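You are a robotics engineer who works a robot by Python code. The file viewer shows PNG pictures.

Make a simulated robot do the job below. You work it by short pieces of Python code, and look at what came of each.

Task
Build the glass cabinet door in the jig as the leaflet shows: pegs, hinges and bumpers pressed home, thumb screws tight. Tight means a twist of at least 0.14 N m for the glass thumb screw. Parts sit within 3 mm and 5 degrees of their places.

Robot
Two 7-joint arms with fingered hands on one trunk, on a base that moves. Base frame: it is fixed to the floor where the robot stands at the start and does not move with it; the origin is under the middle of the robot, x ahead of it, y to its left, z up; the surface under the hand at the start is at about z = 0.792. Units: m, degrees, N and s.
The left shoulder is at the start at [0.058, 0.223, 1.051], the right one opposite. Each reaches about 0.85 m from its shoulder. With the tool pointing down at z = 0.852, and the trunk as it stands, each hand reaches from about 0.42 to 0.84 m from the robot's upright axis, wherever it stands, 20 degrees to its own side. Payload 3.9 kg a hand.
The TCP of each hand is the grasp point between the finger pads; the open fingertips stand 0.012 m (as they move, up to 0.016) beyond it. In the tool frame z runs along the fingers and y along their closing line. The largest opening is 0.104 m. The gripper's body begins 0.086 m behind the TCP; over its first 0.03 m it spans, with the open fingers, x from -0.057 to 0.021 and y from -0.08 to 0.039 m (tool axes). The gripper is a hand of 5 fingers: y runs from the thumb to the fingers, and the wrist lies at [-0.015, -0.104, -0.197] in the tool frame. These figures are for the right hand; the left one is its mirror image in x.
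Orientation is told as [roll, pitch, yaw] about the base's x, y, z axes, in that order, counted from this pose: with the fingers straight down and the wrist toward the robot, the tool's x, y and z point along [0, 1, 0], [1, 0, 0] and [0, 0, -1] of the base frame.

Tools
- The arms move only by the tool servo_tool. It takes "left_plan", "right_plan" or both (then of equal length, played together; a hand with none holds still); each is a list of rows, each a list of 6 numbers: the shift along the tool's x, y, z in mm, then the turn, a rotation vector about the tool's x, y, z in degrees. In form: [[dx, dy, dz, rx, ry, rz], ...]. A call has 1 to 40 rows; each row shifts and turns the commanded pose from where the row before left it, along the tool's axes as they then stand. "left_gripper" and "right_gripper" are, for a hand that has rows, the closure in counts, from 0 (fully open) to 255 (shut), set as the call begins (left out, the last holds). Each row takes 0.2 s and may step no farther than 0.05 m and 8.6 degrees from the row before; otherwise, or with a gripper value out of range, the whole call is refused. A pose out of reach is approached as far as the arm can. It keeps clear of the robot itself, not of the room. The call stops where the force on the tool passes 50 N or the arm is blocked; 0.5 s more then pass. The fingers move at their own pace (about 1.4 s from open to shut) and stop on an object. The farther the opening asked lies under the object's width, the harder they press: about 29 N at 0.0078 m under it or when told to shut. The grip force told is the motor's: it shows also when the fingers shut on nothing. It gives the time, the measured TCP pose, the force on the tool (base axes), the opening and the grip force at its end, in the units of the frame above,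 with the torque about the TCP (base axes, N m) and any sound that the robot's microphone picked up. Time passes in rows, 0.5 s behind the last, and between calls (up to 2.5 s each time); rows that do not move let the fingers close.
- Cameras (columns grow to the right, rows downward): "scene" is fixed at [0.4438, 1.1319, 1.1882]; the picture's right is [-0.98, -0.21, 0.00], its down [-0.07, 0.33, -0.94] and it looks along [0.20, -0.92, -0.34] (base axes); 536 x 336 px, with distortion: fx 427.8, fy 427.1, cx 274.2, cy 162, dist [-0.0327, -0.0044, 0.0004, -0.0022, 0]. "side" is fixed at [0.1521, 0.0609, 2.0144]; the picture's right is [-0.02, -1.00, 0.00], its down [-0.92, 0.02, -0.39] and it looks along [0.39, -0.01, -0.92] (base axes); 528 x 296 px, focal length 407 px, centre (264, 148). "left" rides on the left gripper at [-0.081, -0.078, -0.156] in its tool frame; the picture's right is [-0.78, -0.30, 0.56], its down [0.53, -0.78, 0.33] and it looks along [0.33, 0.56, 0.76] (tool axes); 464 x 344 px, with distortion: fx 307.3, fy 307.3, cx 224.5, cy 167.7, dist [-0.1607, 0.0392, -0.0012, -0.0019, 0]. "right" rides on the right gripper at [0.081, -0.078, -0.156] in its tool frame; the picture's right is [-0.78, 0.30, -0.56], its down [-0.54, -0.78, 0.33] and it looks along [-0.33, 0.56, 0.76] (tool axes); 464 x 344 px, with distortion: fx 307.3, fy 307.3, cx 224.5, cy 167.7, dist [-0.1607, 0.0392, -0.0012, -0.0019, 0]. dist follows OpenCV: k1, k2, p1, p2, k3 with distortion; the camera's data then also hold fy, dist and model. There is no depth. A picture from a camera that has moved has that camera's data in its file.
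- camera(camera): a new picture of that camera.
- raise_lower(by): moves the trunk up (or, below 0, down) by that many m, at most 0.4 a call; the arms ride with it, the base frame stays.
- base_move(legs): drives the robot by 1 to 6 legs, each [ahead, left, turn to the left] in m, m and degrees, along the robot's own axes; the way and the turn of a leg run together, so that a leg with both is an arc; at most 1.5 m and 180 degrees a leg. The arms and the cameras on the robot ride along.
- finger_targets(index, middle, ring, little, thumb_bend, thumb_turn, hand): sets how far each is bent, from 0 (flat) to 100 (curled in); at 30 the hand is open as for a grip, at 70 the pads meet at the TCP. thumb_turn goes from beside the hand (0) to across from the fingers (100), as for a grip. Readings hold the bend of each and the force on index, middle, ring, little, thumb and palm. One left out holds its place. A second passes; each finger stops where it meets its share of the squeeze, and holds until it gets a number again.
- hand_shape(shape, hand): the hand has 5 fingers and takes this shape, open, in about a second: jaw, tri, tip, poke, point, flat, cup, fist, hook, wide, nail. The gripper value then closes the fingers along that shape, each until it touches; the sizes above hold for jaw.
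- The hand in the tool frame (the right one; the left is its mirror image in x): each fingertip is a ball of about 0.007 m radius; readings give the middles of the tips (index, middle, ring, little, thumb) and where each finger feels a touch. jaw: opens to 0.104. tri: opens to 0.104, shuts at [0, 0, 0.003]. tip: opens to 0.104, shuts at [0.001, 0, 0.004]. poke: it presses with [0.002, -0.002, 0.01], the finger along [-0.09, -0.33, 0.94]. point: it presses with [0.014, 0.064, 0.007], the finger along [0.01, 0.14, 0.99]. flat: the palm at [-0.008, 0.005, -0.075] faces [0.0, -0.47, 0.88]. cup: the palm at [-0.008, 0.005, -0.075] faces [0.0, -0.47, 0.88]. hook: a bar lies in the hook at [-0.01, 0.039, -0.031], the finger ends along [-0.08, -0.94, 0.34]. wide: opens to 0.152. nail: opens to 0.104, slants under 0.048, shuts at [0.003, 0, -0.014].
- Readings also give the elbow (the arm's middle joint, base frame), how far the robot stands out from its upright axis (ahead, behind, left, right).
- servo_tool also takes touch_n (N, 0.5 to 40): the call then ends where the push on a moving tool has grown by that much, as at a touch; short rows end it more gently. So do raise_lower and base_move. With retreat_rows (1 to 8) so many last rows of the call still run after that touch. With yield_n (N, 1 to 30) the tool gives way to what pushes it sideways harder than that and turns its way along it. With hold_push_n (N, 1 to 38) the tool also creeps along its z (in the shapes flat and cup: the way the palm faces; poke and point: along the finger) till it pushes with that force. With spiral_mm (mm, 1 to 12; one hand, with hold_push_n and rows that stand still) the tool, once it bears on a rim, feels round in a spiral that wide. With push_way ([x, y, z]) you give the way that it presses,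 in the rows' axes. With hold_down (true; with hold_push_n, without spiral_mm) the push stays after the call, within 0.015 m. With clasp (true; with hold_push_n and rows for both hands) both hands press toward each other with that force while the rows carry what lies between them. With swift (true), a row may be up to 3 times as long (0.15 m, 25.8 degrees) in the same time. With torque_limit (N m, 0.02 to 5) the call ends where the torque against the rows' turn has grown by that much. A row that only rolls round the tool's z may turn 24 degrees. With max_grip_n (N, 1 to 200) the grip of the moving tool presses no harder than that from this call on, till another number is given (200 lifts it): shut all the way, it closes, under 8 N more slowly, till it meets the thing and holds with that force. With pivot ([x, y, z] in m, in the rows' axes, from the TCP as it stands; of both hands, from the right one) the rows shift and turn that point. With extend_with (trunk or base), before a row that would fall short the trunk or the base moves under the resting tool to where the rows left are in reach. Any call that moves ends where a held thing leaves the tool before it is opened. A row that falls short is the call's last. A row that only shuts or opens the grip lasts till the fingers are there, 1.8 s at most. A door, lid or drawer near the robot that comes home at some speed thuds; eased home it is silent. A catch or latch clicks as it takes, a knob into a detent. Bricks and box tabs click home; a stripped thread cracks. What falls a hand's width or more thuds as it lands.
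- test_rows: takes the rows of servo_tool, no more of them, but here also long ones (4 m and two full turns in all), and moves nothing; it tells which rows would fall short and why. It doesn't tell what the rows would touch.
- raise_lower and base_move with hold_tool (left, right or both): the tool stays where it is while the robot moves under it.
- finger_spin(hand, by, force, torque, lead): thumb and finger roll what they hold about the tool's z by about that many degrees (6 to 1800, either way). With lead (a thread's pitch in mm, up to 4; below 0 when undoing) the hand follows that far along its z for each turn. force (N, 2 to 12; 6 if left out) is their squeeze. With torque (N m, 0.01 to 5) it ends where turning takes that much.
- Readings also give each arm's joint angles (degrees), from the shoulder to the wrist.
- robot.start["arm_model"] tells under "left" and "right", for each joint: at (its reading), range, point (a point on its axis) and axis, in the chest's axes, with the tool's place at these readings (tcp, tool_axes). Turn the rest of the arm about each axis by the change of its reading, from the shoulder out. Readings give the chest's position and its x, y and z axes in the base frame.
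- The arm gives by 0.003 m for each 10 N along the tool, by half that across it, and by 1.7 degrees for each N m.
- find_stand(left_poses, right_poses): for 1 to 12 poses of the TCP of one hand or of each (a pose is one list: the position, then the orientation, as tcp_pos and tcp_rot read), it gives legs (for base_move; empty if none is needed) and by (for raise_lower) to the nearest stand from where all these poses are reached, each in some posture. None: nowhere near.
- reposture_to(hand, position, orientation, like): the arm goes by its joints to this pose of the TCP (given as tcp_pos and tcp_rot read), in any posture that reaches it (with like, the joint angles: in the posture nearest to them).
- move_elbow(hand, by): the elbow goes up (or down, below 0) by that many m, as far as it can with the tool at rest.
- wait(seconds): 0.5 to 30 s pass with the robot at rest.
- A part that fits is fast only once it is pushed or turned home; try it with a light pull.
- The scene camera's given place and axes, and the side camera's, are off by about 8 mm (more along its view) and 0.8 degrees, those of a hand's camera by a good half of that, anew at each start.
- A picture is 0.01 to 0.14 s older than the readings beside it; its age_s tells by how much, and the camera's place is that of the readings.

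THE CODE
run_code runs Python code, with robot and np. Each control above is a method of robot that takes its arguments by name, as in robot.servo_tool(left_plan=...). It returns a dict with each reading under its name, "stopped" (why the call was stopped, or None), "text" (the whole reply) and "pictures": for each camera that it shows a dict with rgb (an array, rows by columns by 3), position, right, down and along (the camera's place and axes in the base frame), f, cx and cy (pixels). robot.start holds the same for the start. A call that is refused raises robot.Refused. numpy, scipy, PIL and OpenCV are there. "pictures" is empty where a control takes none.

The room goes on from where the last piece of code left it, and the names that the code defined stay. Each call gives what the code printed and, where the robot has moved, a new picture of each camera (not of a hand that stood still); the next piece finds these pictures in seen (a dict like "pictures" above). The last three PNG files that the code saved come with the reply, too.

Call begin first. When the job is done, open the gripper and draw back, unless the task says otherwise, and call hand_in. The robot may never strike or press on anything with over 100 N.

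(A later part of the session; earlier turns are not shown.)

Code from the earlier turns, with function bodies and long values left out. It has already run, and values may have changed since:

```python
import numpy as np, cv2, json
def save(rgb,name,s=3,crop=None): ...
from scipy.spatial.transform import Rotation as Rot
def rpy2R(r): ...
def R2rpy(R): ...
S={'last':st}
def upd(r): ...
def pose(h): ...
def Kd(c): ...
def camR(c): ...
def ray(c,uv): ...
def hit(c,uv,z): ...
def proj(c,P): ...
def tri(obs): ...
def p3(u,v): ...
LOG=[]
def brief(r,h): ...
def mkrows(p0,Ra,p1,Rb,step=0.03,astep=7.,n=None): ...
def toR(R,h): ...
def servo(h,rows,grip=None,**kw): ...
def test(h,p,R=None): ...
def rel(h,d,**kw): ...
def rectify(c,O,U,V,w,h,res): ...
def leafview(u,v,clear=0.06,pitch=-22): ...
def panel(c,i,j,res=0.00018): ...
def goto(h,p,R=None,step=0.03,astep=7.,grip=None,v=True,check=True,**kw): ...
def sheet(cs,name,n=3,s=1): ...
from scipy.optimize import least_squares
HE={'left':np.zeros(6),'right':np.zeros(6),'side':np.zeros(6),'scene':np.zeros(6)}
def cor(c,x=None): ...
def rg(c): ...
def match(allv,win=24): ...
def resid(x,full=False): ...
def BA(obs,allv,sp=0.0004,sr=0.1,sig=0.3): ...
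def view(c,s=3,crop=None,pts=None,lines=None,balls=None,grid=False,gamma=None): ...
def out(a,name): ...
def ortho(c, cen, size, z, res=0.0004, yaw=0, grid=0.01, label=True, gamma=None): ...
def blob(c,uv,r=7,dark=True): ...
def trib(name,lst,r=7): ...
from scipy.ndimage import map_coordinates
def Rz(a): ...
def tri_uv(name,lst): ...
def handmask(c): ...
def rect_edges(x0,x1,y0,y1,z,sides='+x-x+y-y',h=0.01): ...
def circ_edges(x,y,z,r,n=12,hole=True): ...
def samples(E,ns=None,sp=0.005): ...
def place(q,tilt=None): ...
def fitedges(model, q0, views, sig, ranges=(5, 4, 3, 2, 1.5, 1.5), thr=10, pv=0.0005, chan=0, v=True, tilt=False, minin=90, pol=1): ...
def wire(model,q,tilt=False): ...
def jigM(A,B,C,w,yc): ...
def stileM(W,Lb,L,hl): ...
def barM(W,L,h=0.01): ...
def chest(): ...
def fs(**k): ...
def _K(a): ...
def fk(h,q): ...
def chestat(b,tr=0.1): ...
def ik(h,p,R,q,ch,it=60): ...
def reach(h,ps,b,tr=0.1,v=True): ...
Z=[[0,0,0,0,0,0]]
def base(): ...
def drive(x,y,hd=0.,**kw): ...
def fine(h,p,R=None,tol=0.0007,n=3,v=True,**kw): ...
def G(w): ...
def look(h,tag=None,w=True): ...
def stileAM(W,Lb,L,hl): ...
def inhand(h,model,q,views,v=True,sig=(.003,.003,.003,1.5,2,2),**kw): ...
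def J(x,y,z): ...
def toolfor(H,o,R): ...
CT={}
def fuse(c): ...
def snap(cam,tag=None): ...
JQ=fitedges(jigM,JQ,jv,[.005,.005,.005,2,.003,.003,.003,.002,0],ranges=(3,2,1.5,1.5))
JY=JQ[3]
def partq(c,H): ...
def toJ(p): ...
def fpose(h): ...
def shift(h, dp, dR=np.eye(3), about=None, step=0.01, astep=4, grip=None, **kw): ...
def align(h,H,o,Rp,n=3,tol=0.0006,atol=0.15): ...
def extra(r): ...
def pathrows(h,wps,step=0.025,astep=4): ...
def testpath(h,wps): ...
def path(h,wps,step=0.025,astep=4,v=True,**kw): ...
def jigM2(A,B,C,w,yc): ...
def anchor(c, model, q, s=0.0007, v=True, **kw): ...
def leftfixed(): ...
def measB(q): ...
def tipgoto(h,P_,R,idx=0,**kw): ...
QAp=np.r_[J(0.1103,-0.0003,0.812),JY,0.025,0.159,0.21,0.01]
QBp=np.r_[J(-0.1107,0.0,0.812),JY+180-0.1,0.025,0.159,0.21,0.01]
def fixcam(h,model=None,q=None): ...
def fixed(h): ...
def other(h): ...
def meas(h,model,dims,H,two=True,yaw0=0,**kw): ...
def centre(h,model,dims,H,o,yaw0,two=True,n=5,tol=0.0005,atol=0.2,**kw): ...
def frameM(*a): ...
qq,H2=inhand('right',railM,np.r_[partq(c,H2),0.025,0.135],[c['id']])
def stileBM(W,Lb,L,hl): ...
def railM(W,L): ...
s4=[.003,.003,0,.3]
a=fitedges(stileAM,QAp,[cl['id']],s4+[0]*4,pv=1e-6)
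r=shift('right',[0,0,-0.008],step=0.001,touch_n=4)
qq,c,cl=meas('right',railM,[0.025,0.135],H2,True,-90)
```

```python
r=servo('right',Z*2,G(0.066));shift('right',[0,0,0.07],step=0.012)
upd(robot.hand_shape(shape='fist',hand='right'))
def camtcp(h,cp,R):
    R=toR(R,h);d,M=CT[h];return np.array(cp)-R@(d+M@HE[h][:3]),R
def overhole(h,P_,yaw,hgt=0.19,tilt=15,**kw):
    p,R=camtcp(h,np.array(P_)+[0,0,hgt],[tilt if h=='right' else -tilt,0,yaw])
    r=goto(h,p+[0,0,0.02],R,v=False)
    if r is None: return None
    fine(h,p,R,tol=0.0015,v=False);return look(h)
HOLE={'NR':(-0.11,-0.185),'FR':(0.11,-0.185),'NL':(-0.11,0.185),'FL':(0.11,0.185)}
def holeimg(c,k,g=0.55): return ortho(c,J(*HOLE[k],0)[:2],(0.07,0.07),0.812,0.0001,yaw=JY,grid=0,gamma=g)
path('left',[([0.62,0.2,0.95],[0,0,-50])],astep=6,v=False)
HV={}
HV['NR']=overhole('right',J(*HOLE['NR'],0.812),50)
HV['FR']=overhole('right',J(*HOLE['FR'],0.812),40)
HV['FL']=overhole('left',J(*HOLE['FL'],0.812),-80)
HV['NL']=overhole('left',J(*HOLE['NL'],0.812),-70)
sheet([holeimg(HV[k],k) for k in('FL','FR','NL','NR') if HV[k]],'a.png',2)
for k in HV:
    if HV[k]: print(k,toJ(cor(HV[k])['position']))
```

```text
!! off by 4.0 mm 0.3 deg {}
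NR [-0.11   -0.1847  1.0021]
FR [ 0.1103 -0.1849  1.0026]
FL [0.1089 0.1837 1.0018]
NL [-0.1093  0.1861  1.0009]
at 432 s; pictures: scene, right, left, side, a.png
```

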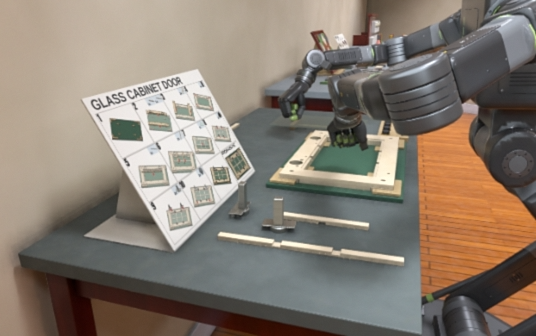

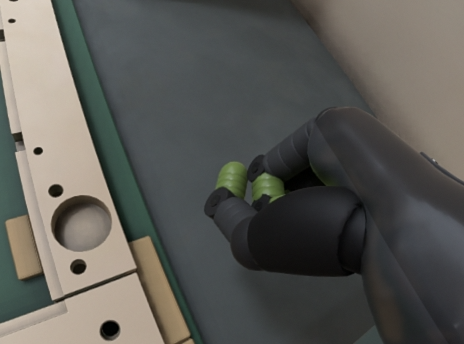

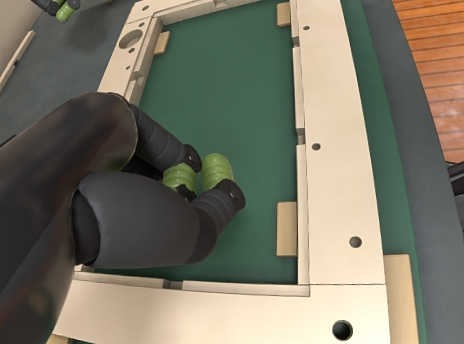

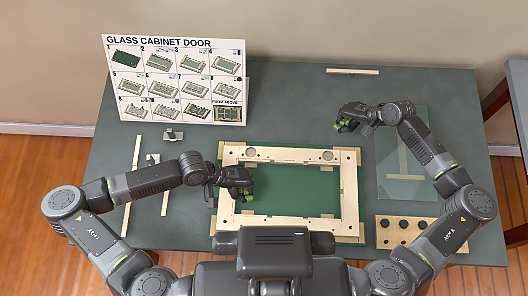

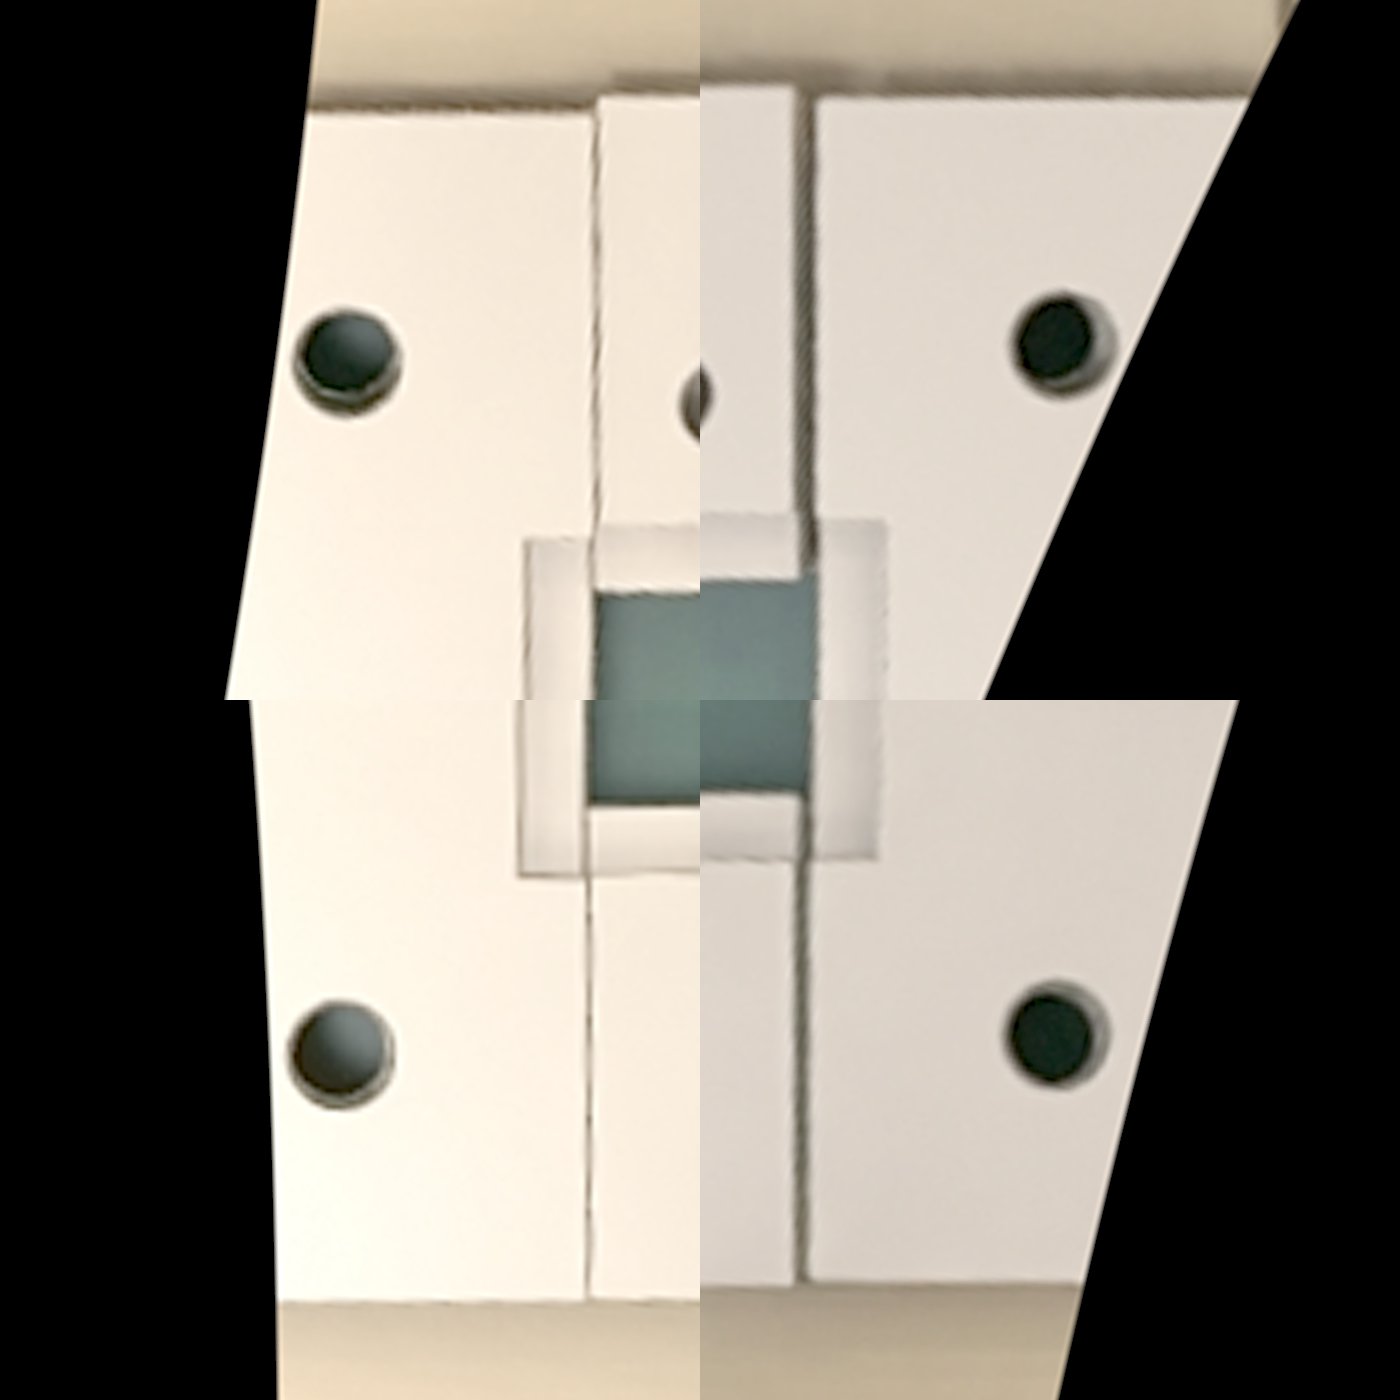

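```python
def track(c0,c1,P_,z=0.812,size=0.03):
    a=cv2.cvtColor(ortho(c0,P_[:2],(size,size),z,0.0001,yaw=JY,grid=0),cv2.COLOR_RGB2GRAY)
    b=cv2.cvtColor(ortho(c1,P_[:2],(size+0.012,size+0.012),z,0.0001,yaw=JY,grid=0),cv2.COLOR_RGB2GRAY)
    M=cv2.matchTemplate(b,a,cv2.TM_CCOEFF_NORMED);_,mx,_,(u,v)=cv2.minMaxLoc(M);return np.array([-(v-60)*0.1,-(u-60)*0.1])
upd(robot.hand_shape(shape='poke',hand='left'))
goto('left',[0.64,0.06,0.88],[0,0,-10],v=False)
tipgoto('left',J(0.147,0.04,0.83),[0,0,-10],v=False)
tipgoto('left',J(0.146,0.04,0.804),[0,0,-10],step=0.008)
c0=fixcam('right')
for i in range(14):
    r=shift('left',Rz(JY)@[-0.0006,0,0]);c=fixed('right')
    d=track(c0,c,J(0.1135,-0.1215,0),size=0.04);d2=track(c0,c,J(0.11,-0.185,0),size=0.014)
    print(i,d.round(1),d2.round(1),r['left_force'],r['left_finger forces'][0])
    if d[0]<-0.95 or r['left_finger forces'][0]>7: break
shift('left',Rz(JY)@[0.006,0,0.0]);shift('left',[0,0,0.06],step=0.015)
HV['FR']=fixed('right')
upd(robot.hand_shape(shape='fist',hand='left'))
HV['FL']=overhole('left',J(*HOLE['FL'],0.812),-80)
sheet([holeimg(HV[k],k) for k in('FL','FR')],'a.png',2)
```

```text
left pos [0.6665, 0.0143, 0.8067] rot [-0.2, 0.2, -10.0] F [-0.4, -0.1, 0.0] T [0.02, -0.05, -0.01] w 0.0002 gf 0.0 ff [0.0, 0.1, 0.0, 0.1, 0.1, 0.0] stopped None {}
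0 [0. 0.] [0. 0.] [-0.1, -0.5, 0.3] 0.0
1 [0. 0.] [0. 0.] [0.1, -0.9, -0.3] 0.1
2 [0. 0.] [0. 0.] [0.5, -0.1, 0.7] 0.2
3 [0. 0.] [0. 0.] [0.9, 0.5, -0.1] 0.4
4 [0. 0.] [0. 0.] [0.3, -0.1, 0.9] 0.3
5 [0. 0.] [0. 0.] [0.0, 0.2, 0.5] 0.5
6 [0. 0.] [0. 0.] [1.3, 0.4, 1.0] 0.7
7 [-0.6 -0.1] [-0.1 -0.1] [1.5, 0.2, -0.3] 1.5
8 [-0.6 -0.1] [-0.1  0. ] [2.3, 0.5, 0.0] 1.6
9 [-1.  0.] [-0.2  0.1] [2.6, 0.7, 0.2] 2.3
at 456 s; pictures: scene, left, side, a.png
```

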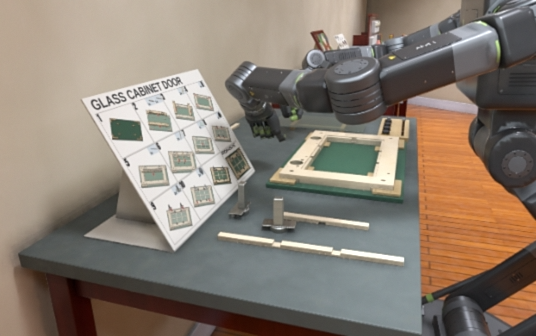

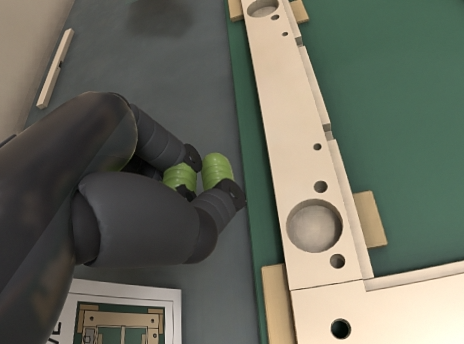

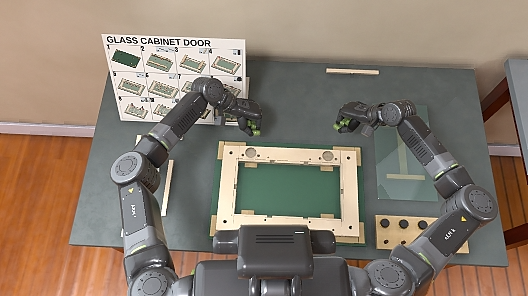

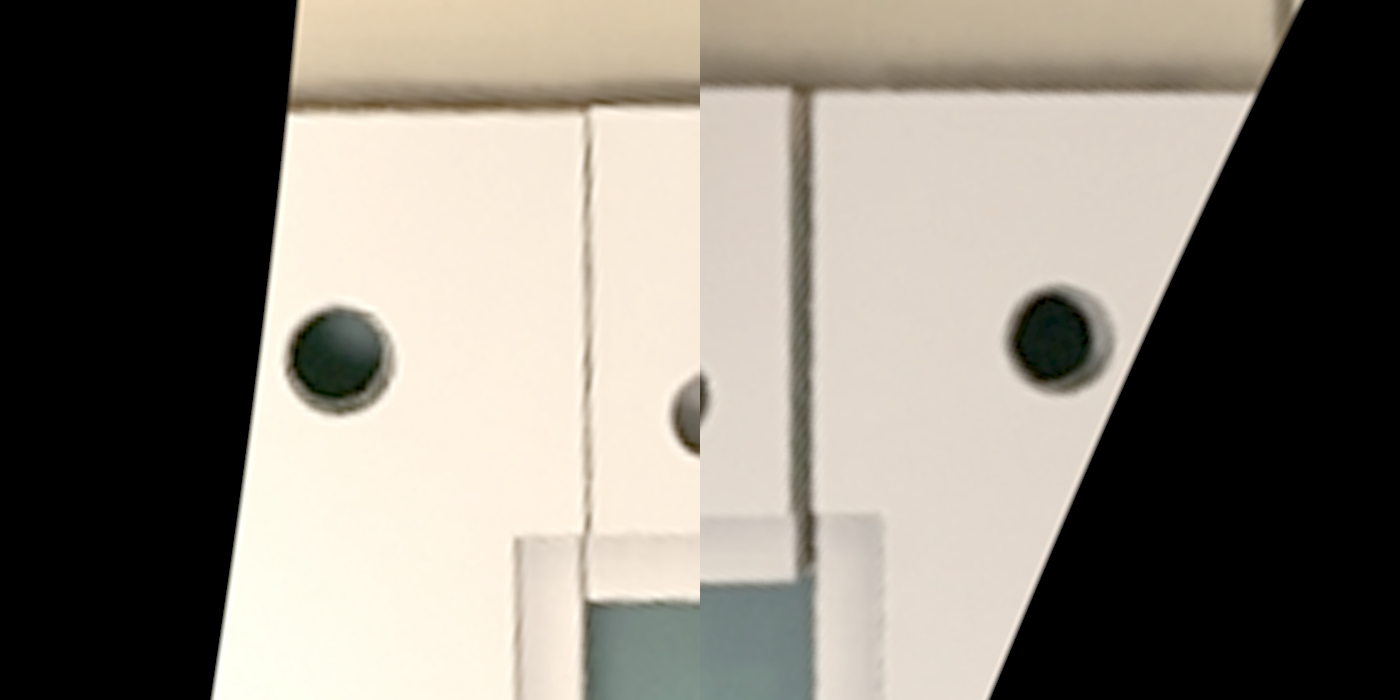

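```python
upd(robot.hand_shape(shape='poke',hand='right'))
goto('right',[0.57,-0.26,0.89],[0,0,45],v=False)
goto('left',[0.68,-0.06,0.91],[0,0,-70],v=False)
tipgoto('right',J(0.055,-0.222,0.83),[0,0,45],v=False)
tipgoto('right',J(0.055,-0.221,0.804),[0,0,45],step=0.008)
c0=fixcam('left')
for i in range(16):
    r=shift('right',Rz(JY)@[0,0.0005,0]);c=fixed('left')
    d=track(c0,c,J(0.1135,-0.1215,0),size=0.04);d2=track(c0,c,J(0.11,-0.186,0),size=0.018)
    print(i,d.round(1),d2.round(1),r['right_force'],r['right_finger forces'][0])
    if d2[1]-d[1]>1.05 or r['right_finger forces'][0]>6: break
shift('right',Rz(JY)@[0,-0.006,0.0]);shift('right',[0,0,0.06],step=0.015)
goto('left',[0.62,0.15,0.95],[0,0,-50],v=False)
upd(robot.hand_shape(shape='fist',hand='right'))
HV['FR']=overhole('right',J(*HOLE['FR'],0.812),40)
HV['NR']=overhole('right',J(*HOLE['NR'],0.812),50)
sheet([holeimg(HV[k],k) for k in('FR','NR')],'a.png',2)
```

```text
!! off by 4.4 mm 0.3 deg {}
right pos [0.558, -0.2442, 0.8083] rot [-0.3, -0.2, 44.9] F [0.4, 0.2, -0.6] T [0.0, 0.01, 0.01] w 0.0001 gf 0.1 ff [0.1, 0.1, 0.1, 0.0, 0.0, 0.1] stopped None {}
0 [0.  0.1] [0.1 0.2] [-1.4, -0.2, 0.6] 0.0
1 [0. 0.] [0.  0.1] [0.1, 0.0, -0.1] 0.0
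2 [0.  0.1] [0.  0.4] [0.2, -0.2, 0.1] 0.0
3 [0. 0.] [0.  0.3] [-0.2, 0.8, 0.1] 0.0
4 [0.  0.1] [0.1 0.4] [0.5, 0.6, 0.6] 0.5
5 [0. 0.] [0.1 0.3] [0.0, -0.1, -0.3] 0.0
6 [0. 0.] [0.  0.3] [-0.4, -0.5, 0.1] 0.5
7 [0.1 0.2] [0.1 2.2] [0.5, -1.2, 1.7] 2.0
at 487 s; pictures: scene, right, left, side, a.png
```

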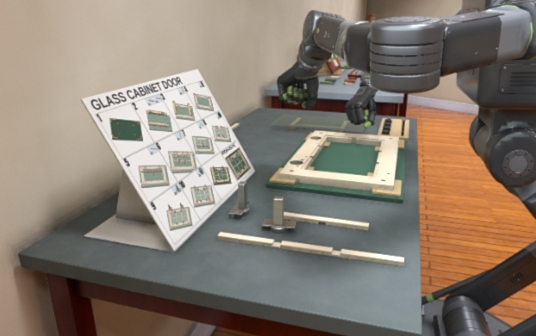

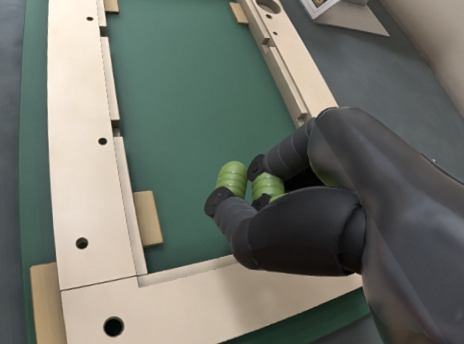

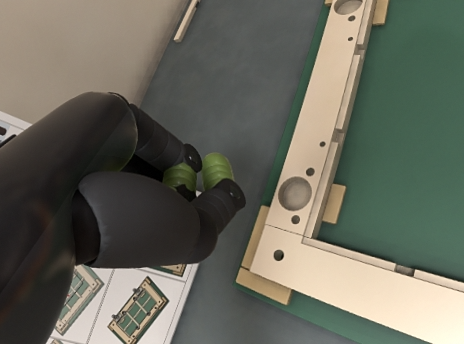

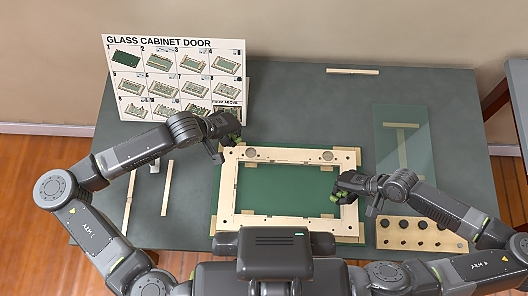

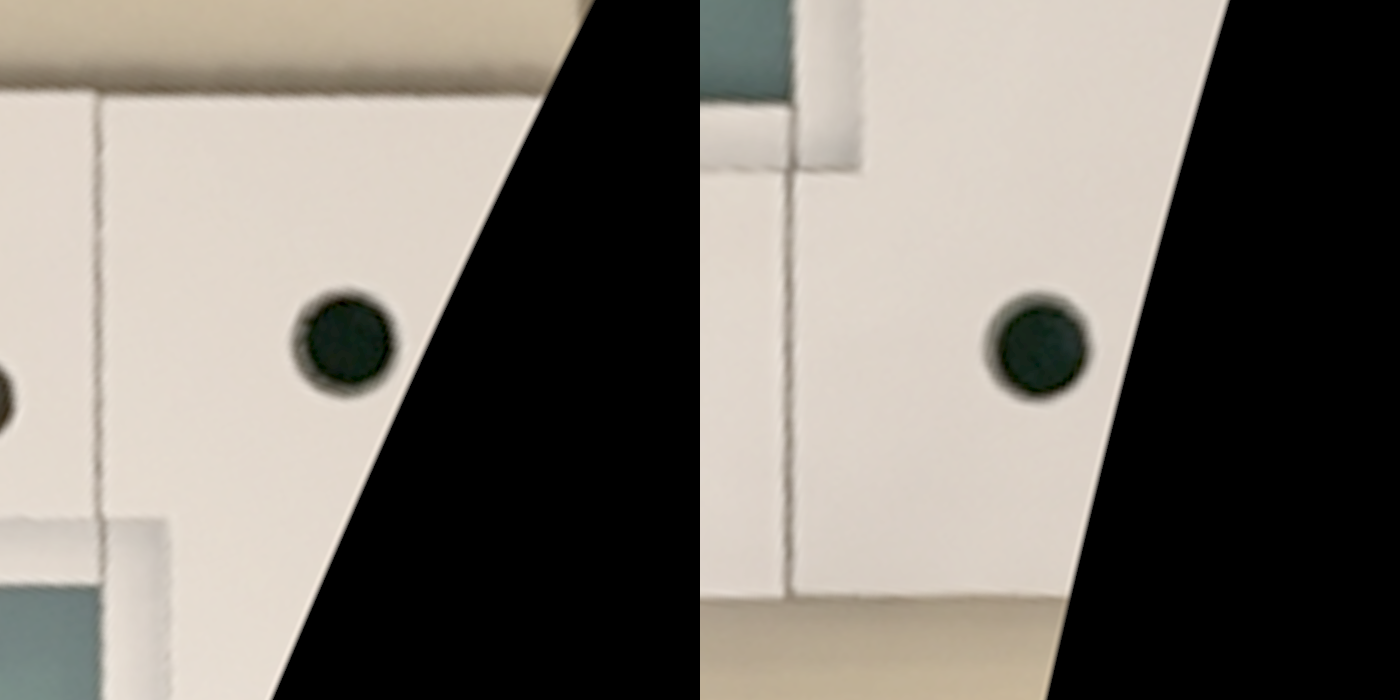

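```python
for b in([0.0,-0.05,0],[0.05,-0.02,0],[0.08,0.0,0]):
    print(b,reach('right',[[0.355,-0.3,0.82,0,0,0],[0.345,-0.5,0.82,0,0,0],[0.355,-0.3,0.82,0,0,45],[0.345,-0.5,0.82,0,0,45],[0.395,-0.195,0.83,0,0,45],[0.615,-0.21,0.83,0,0,45],[0.42,0.175,0.83,0,0,45],[0.64,0.16,0.83,0,0,45]],b,v=False))
goto('left',[0.58,0.42,1.0],[0,0,0],v=False)
goto('right',[0.52,-0.30,0.92],[0,0,20],v=False)
drive(0.06,0.0)
tv=[]
for p,R in(([0.36,-0.38,0.88],[0,0,20]),([0.33,-0.44,0.88],[0,0,0]),([0.33,-0.56,0.88],[0,0,0]),([0.40,-0.55,0.87],[-20,-15,40]),([0.42,-0.40,0.87],[-20,-20,60])):
    r=goto('right',p,R,v=False)
    if r: tv.append(look('right'));print(tv[-1]['id'])
sheet(tv,'a.png',3)
```

```text
[0.0, -0.05, 0] [  7.  25.  18.  38.  21.  57.  15. -93.]
[0.05, -0.02, 0] [ 1. 24. 12. 40. 12. 61. 21. 10.]
[0.08, 0.0, 0] [-21.  24.  10.  39.   7.  53.  24.  19.]
  !! off by 4.4 mm 0.2 deg {}
base [0.059  0.0016 0.3   ] None {}
  !! off by 5.1 mm 0.3 deg {}
179
180
181
182
183
at 506 s; pictures: scene, right, left, side, a.png
```

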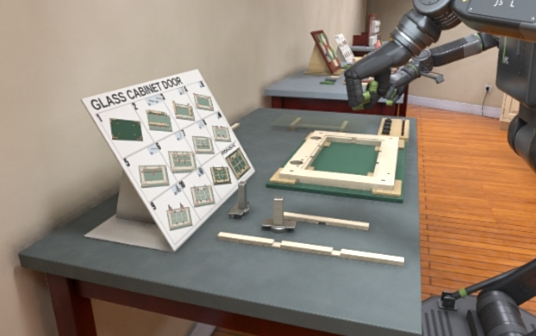

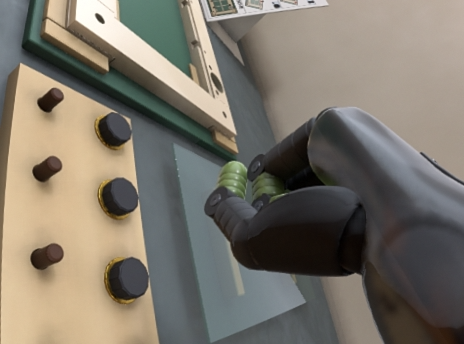

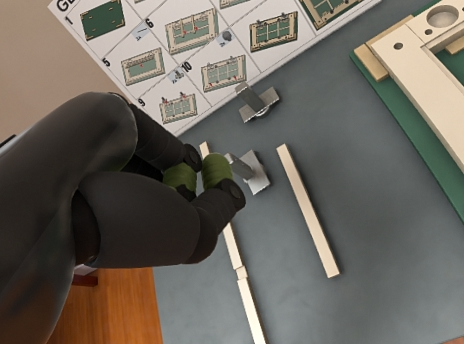

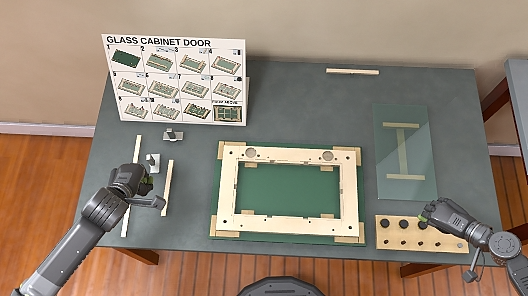

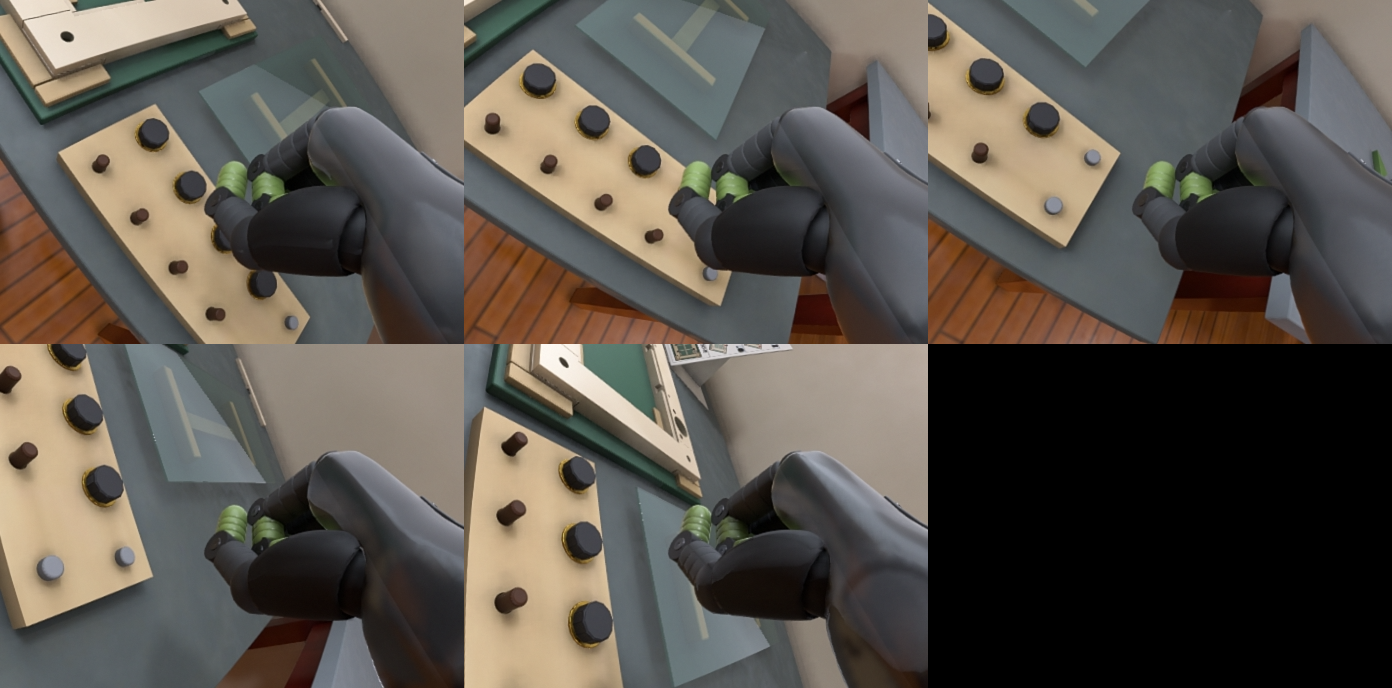

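```python
QT=fitedges(barM,[0.375,-0.402,0.792,-4,0.048,0.135],[179,180,181,182,183,37,32],[.006,.006,.005,2,.004,.006],ranges=(8,6,4,3,2,1.5),minin=120)
TH=np.linspace(0,2*np.pi,48,endpoint=False)
def cylpts(q,prof):
    # q: x,y,z,tiltx,tilty (deg); prof: list of (z,r)
    R=Rot.from_euler('xy',q[3:5],degrees=True).as_matrix()
    return np.array(q[:3])+np.vstack([np.c_[r*np.cos(TH),r*np.sin(TH),np.full(48,z)] for z,r in prof])@R.T
DIRS=np.c_[np.cos(TH),np.sin(TH)]
def hullsamples(uv,sp=1.5):
    Hh=cv2.convexHull(uv.astype(np.float32),returnPoints=False).ravel();o=[];cen=uv.mean(0);acc=0
    for a,b in zip(Hh,np.roll(Hh,-1)):
        d=uv[b]-uv[a];L=np.linalg.norm(d)
        if L<1e-6: continue
        n=np.array([d[1],-d[0]])/L;n*=np.sign(n@(uv[a]-cen))
        while acc<L: o.append((a,b,acc/L,*n));acc+=sp
        acc-=L
    return np.array(o)
def fitcyl(prof,q0,views,sig,ranges=(5,3,2,1.5,1.5),thr=25,pv=0.0004,pol=-1,chan=0,v=True,keep=None,show=False):
    q0=np.array(q0,float);sig=np.array(sig,float);fr=np.where(sig>0)[0];q=q0.copy()
    cs=[cor(LOG[i]) for i in views];Gs=[(chan(np.asarray(c['rgb']).astype(float)) if callable(chan) else np.asarray(c['rgb'])[...,chan].astype(float)) for c in cs];off=np.zeros((len(cs),3))
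    W=lambda q:cylpts(q,prof(*q[5:]))
    for rg_ in ranges:
        ob=[]
        for i,c in enumerate(cs):
            uv=proj(c,W(q)+off[i])
            if uv.min()<-50 or uv.max()>520: ob.append(None);continue
            hs=hullsamples(uv);a=hs[:,0].astype(int);b=hs[:,1].astype(int);t=hs[:,2:3];n=hs[:,3:];u=uv[a]*(1-t)+uv[b]*t
            s=np.arange(-rg_-2,rg_+2.01,0.25)
            pr=map_coordinates(Gs[i],[u[:,1,None]+s*n[:,1,None],u[:,0,None]+s*n[:,0,None]],order=1,mode='nearest')
            g=(pr[:,:-6]-pr[:,6:])*pol;sc=s[3:-3];k=np.argmax(np.where(np.abs(sc)<=rg_,g,-1e9),1);gm=g[np.arange(len(k)),k]
            ok=(gm>thr)&(np.abs(sc[k])<rg_-0.1)&(u[:,0]>4)&(u[:,1]>4)&(u[:,0]<459)&(u[:,1]<339)
            if keep: ok&=keep(a//48,b//48,u,n)
            wt=np.clip(g-0.5*gm[:,None],0,None)*(np.abs(sc-sc[k][:,None])<1.3);d=(wt*sc).sum(1)/(wt.sum(1)+1e-9)
            ob.append((a[ok],b[ok],t[ok],(u+d[:,None]*n)[ok],n[ok]))
        def f(x):
            qq=q0.copy();qq[fr]=q0[fr]+x[:len(fr)]*sig[fr];of=x[len(fr):].reshape(-1,3)*pv;Wq=W(qq);e=[np.zeros(0)]
            for i,c in enumerate(cs):
                if ob[i] is None: continue
                a,b,t,u,n=ob[i];uv=proj(c,Wq+of[i]);e.append(((uv[a]*(1-t)+uv[b]*t-u)*n).sum(1))
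            e=np.concatenate(e)/0.5;return np.r_[np.sign(e)*np.sqrt(np.log1p(e*e)),x*2]
        x=least_squares(f,np.r_[(q-q0)[fr]/sig[fr],off.ravel()/pv],max_nfev=15).x
        q=q0.copy();q[fr]=q0[fr]+x[:len(fr)]*sig[fr];off=x[len(fr):].reshape(-1,3)*pv
    if v: print('cyl',q.round(4),[0 if o is None else len(o[0]) for o in ob])
    return q
def cylwire(q,prof):
    Wq=cylpts(q,prof(*q[5:])).reshape(-1,48,3);return [np.vstack([w[::3],w[:1]]) for w in Wq]
cylP=lambda r,h:[(0,r),(-h,r)]
TZ=QT[2]
PEG=[];SCR=[];BUM=[]
vs=[179,180,181,182,183,37,32]
for xy in((0.3545,-0.297),(0.351,-0.347),(0.3475,-0.397),(0.344,-0.447)):
    PEG.append(fitcyl(cylP,[*xy,0.806,0,0,0.005,0.014],vs,[.003,.003,.004,0,0,.001,.004]))
for xy in((0.408,-0.300),(0.404,-0.355),(0.400,-0.41),(0.396,-0.465)):
    SCR.append(fitcyl(cylP,[*xy,0.806,0,0,0.0125,0.012],vs,[.003,.003,.004,0,0,.001,.004]))
for xy in((0.392,-0.512),(0.338,-0.506)):
    BUM.append(fitcyl(cylP,[*xy,0.798,0,0,0.006,0.006],vs,[.003,.003,.004,0,0,.001,.003],thr=15))
L=sum([cylwire(q,cylP) for q in PEG+SCR+BUM],[])
out(np.hstack([view(LOG[182],5,(0,0,160,300),lines=L,gamma=0.7),view(LOG[183],5,(0,44,160,344),gamma=0.7)]),'a.png')
```

```text
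fit [ 0.3757 -0.4066  0.7963 -4.033   0.0499  0.1322] n [92, 93, 76, 61, 63, 98, 106] med 0.07 offs [0.6 0.4 0.4 0.5 0.3 0.2 0.2]
cyl [ 0.3534 -0.2975  0.8098  0.      0.      0.005   0.0144] [38, 41, 0, 0, 51, 25, 0]
cyl [ 0.3498 -0.3472  0.8098  0.      0.      0.005   0.0143] [37, 38, 0, 0, 57, 26, 27]
cyl [ 0.3466 -0.3971  0.8097  0.      0.      0.005   0.0147] [37, 37, 0, 31, 62, 26, 27]
cyl [ 0.3429 -0.447   0.8096  0.      0.      0.005   0.0143] [37, 36, 40, 57, 0, 25, 27]
cyl [ 0.4082 -0.3013  0.8071  0.      0.      0.0126  0.0134] [59, 64, 0, 0, 69, 48, 21]
cyl [ 0.4044 -0.3572  0.807   0.      0.      0.0126  0.0128] [63, 67, 29, 37, 74, 47, 51]
cyl [ 0.4004 -0.4129  0.807   0.      0.      0.0127  0.0133] [23, 55, 69, 73, 79, 45, 51]
cyl [ 0.3961 -0.4687  0.8074  0.      0.      0.0125  0.0132] [45, 8, 68, 76, 0, 40, 50]
cyl [ 0.3889 -0.5099  0.8014  0.      0.      0.0063  0.0074] [6, 6, 4, 4, 0, 4, 5]
cyl [ 0.339  -0.5045  0.7967  0.      0.      0.0062  0.006 ] [0, 5, 0, 0, 0, 5, 5]
at 506 s; pictures: a.png
```

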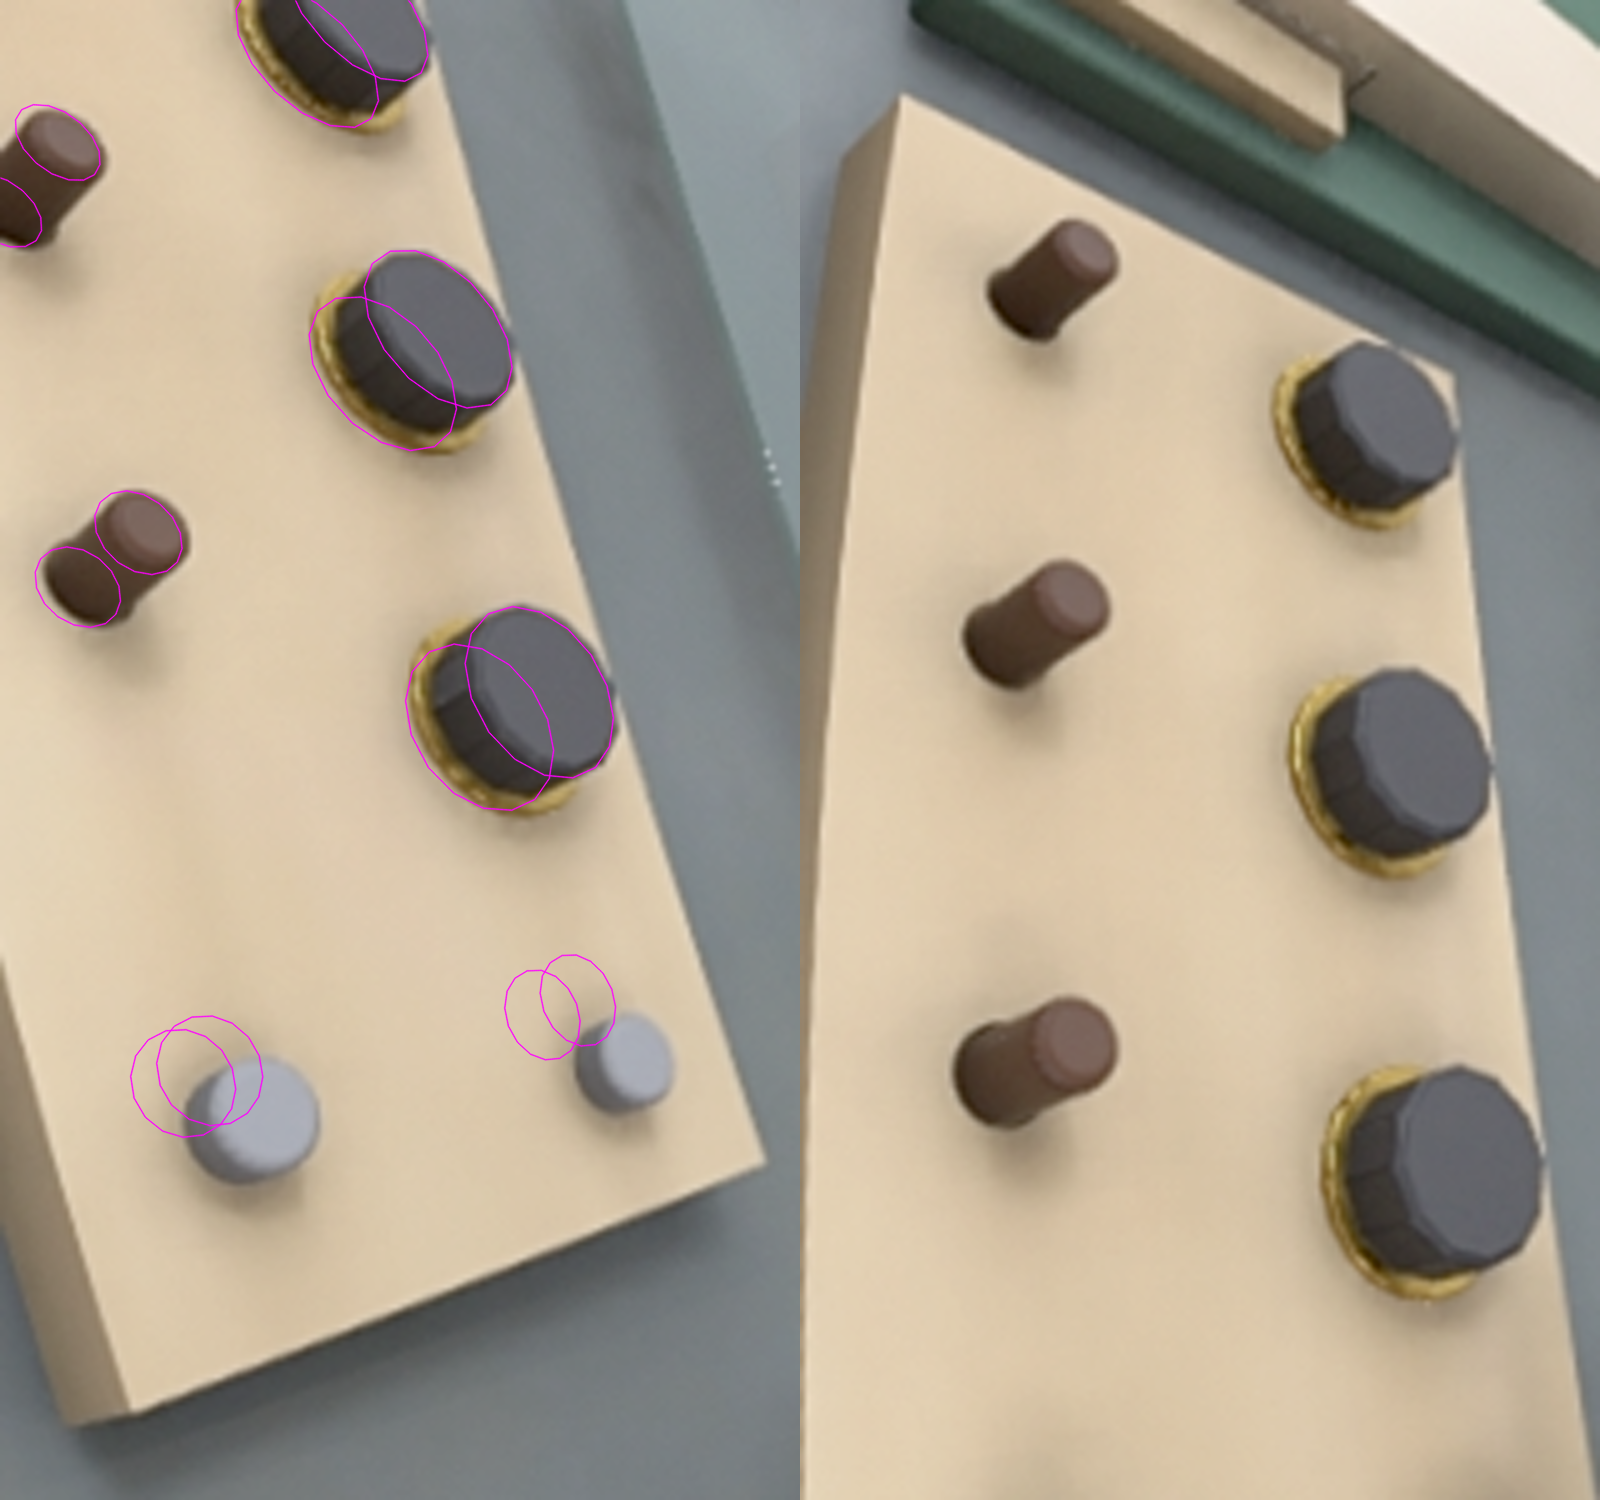

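```python
goto('right',[0.40,-0.36,0.89],[0,0,45],v=False)
upd(robot.hand_shape(shape='tip',hand='right'))
servo('right',Z*2,G(0.030))
def tipmid(h):
    T=np.array(S['last'][h+'_fingertips']);return (T[0]+T[4])/2
print(S['last']['right_fingertips'])
fine('right',[PEG[0][0],PEG[0][1],0.832],[0,0,45],tol=0.001)
c=look('right');q=fitcyl(cylP,PEG[0],[c['id']],[.003,.003,0,0,0,0,0],pv=1e-6)
print(c['tR'].T@(q[:3]-c['tp']))
out(view(c,4,(100,120,330,344),lines=cylwire(q,cylP),gamma=0.7,balls=[(c['tp']+c['tR']@t,0.007) for t in c['tips'][[0,4]]]),'a.png')
```

```text
[[0.0005, 0.0217, 0.0042], [-0.009, -0.0037, -0.0466], [-0.0246, -0.0064, -0.0556], [-0.0356, -0.0083, -0.0617], [-0.0003, -0.0241, 0.0029]]
right pos [0.3525, -0.2955, 0.8291] rot [-0.1, -0.1, 44.9] F [0.5, 0.8, -0.6] T [0.0, -0.01, -0.02] w 0.0287 gf 0.0 ff [0.1, 0.0, 0.0, 0.0, 0.0, 0.0] stopped None {}
cyl [ 0.3527 -0.2963  0.8098  0.      0.      0.005   0.0144] [45]
[-0.0007  0.0008  0.0203]
at 514 s; pictures: scene, right, side, a.png
```

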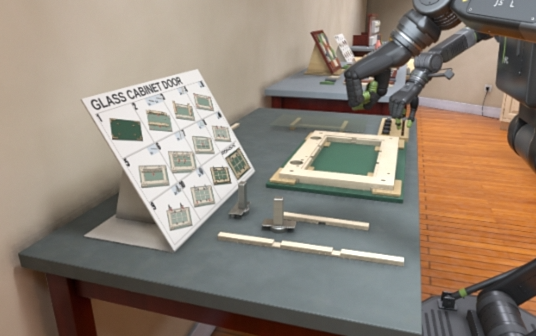

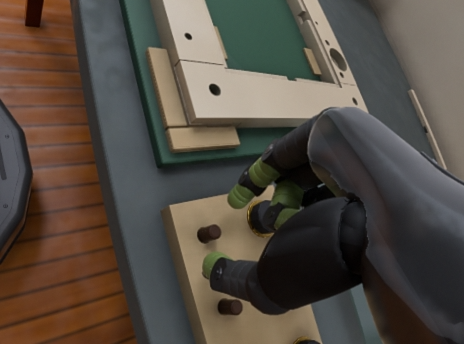

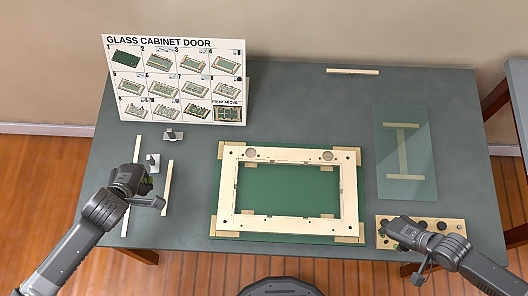

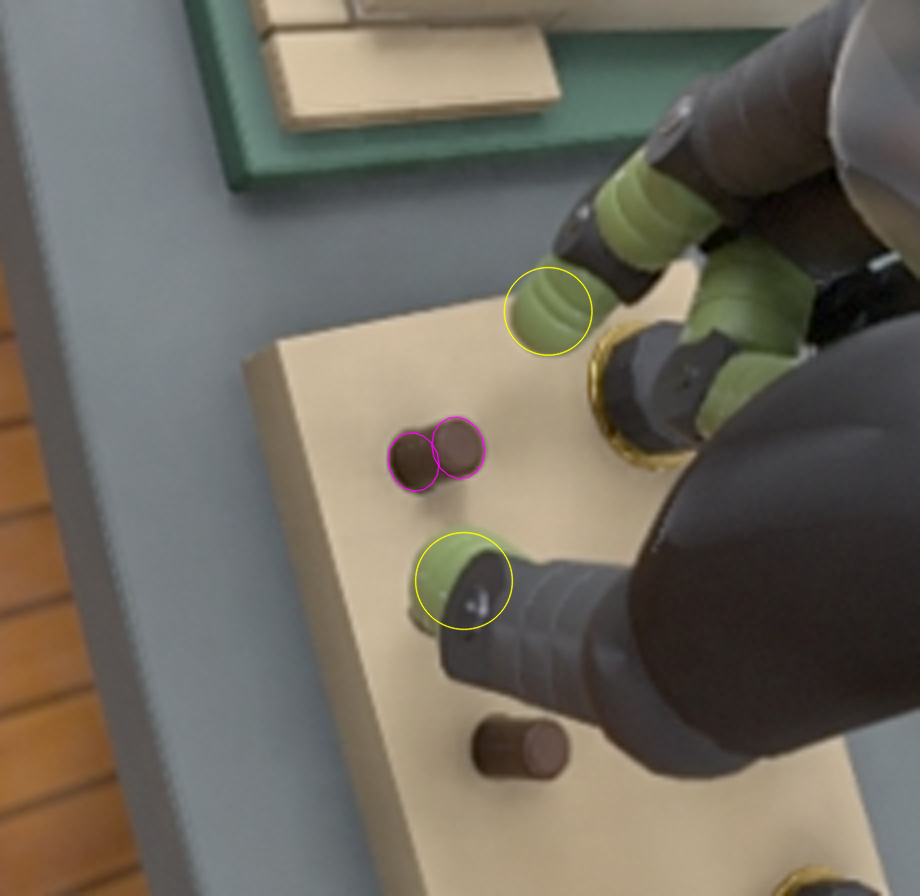

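```python
def pick_cyl(h,q,ztcp,yaw,openw,force,prof=cylP,want=(0.0,-0.001),thr=25,**kw):
    R=rpy2R([0,0,yaw]);w=R@np.array([*want,0])
    r=fine(h,[q[0]-w[0],q[1]-w[1],ztcp+0.014],R,grip=G(openw),tol=0.0015,v=False)
    if r is None: return None
    for i in range(4):
        c=look(h);qq=fitcyl(prof,q,[c['id']],[.003,.003]+[0]*(len(q)-2),pv=1e-6,v=False,thr=thr,**kw)
        e=np.r_[qq[:2]-w[:2],ztcp]-c['tp'];print('  off',(c['tR'].T@e*1000).round(1))
        if i>0 and np.abs(e[:2]).max()<0.0008 and abs(e[2])<0.0012: break
        if i==3: break
        r=shift(h,e*(1 if i==0 else 0.8),step=0.003,**({'touch_n':3} if i==0 else {}))
        if r['stopped']: print('STOPPED',r['stopped']);return None
    r=servo(h,Z*6,255,max_grip_n=force);brief(r,h);print(r.get(h+'_touch'),r[h+'_fingertips'][0],r[h+'_fingertips'][4])
    top=c['tR'].T@(qq[:3]-c['tp'])
    r=shift(h,[0,0,0.012],step=0.002);r=shift(h,[0,0,0.025],step=0.008);brief(r,h)
    return top
top=pick_cyl('right',PEG[0],0.809,45,0.026,14)
c=look('right');out(view(c,6,(150,160,300,310),gamma=0.7,lines=cylwire(np.r_[c['tp']+c['tR']@top,0,0,0.005,0.02],cylP)),'a.png')
```

```text
off [-0.1  1.  13. ]
  off [-0.9 -0.2  0.3]
right pos [0.3546, -0.2964, 0.8089] rot [0.2, 0.3, 44.9] F [1.1, 0.2, 0.1] T [-0.02, 0.0, 0.03] w 0.0043 gf 13.7 ff [13.7, 0.0, 0.0, 0.1, 13.7, 0.0] stopped None {}
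[[0.0012, 0.0023, 0.0041], None, None, None, [0.0003, -0.0053, 0.0029]] [0.0011, 0.0077, 0.0036] [-0.0005, -0.0114, 0.0036]
right pos [0.3546, -0.2953, 0.8444] rot [0.1, 0.3, 45.0] F [0.0, -0.8, 0.3] T [-0.01, 0.0, 0.01] w 0.0043 gf 14.1 ff [13.6, 0.0, 0.1, 0.0, 13.6, 0.1] stopped None {}
at 523 s; pictures: scene, right, side, a.png
```

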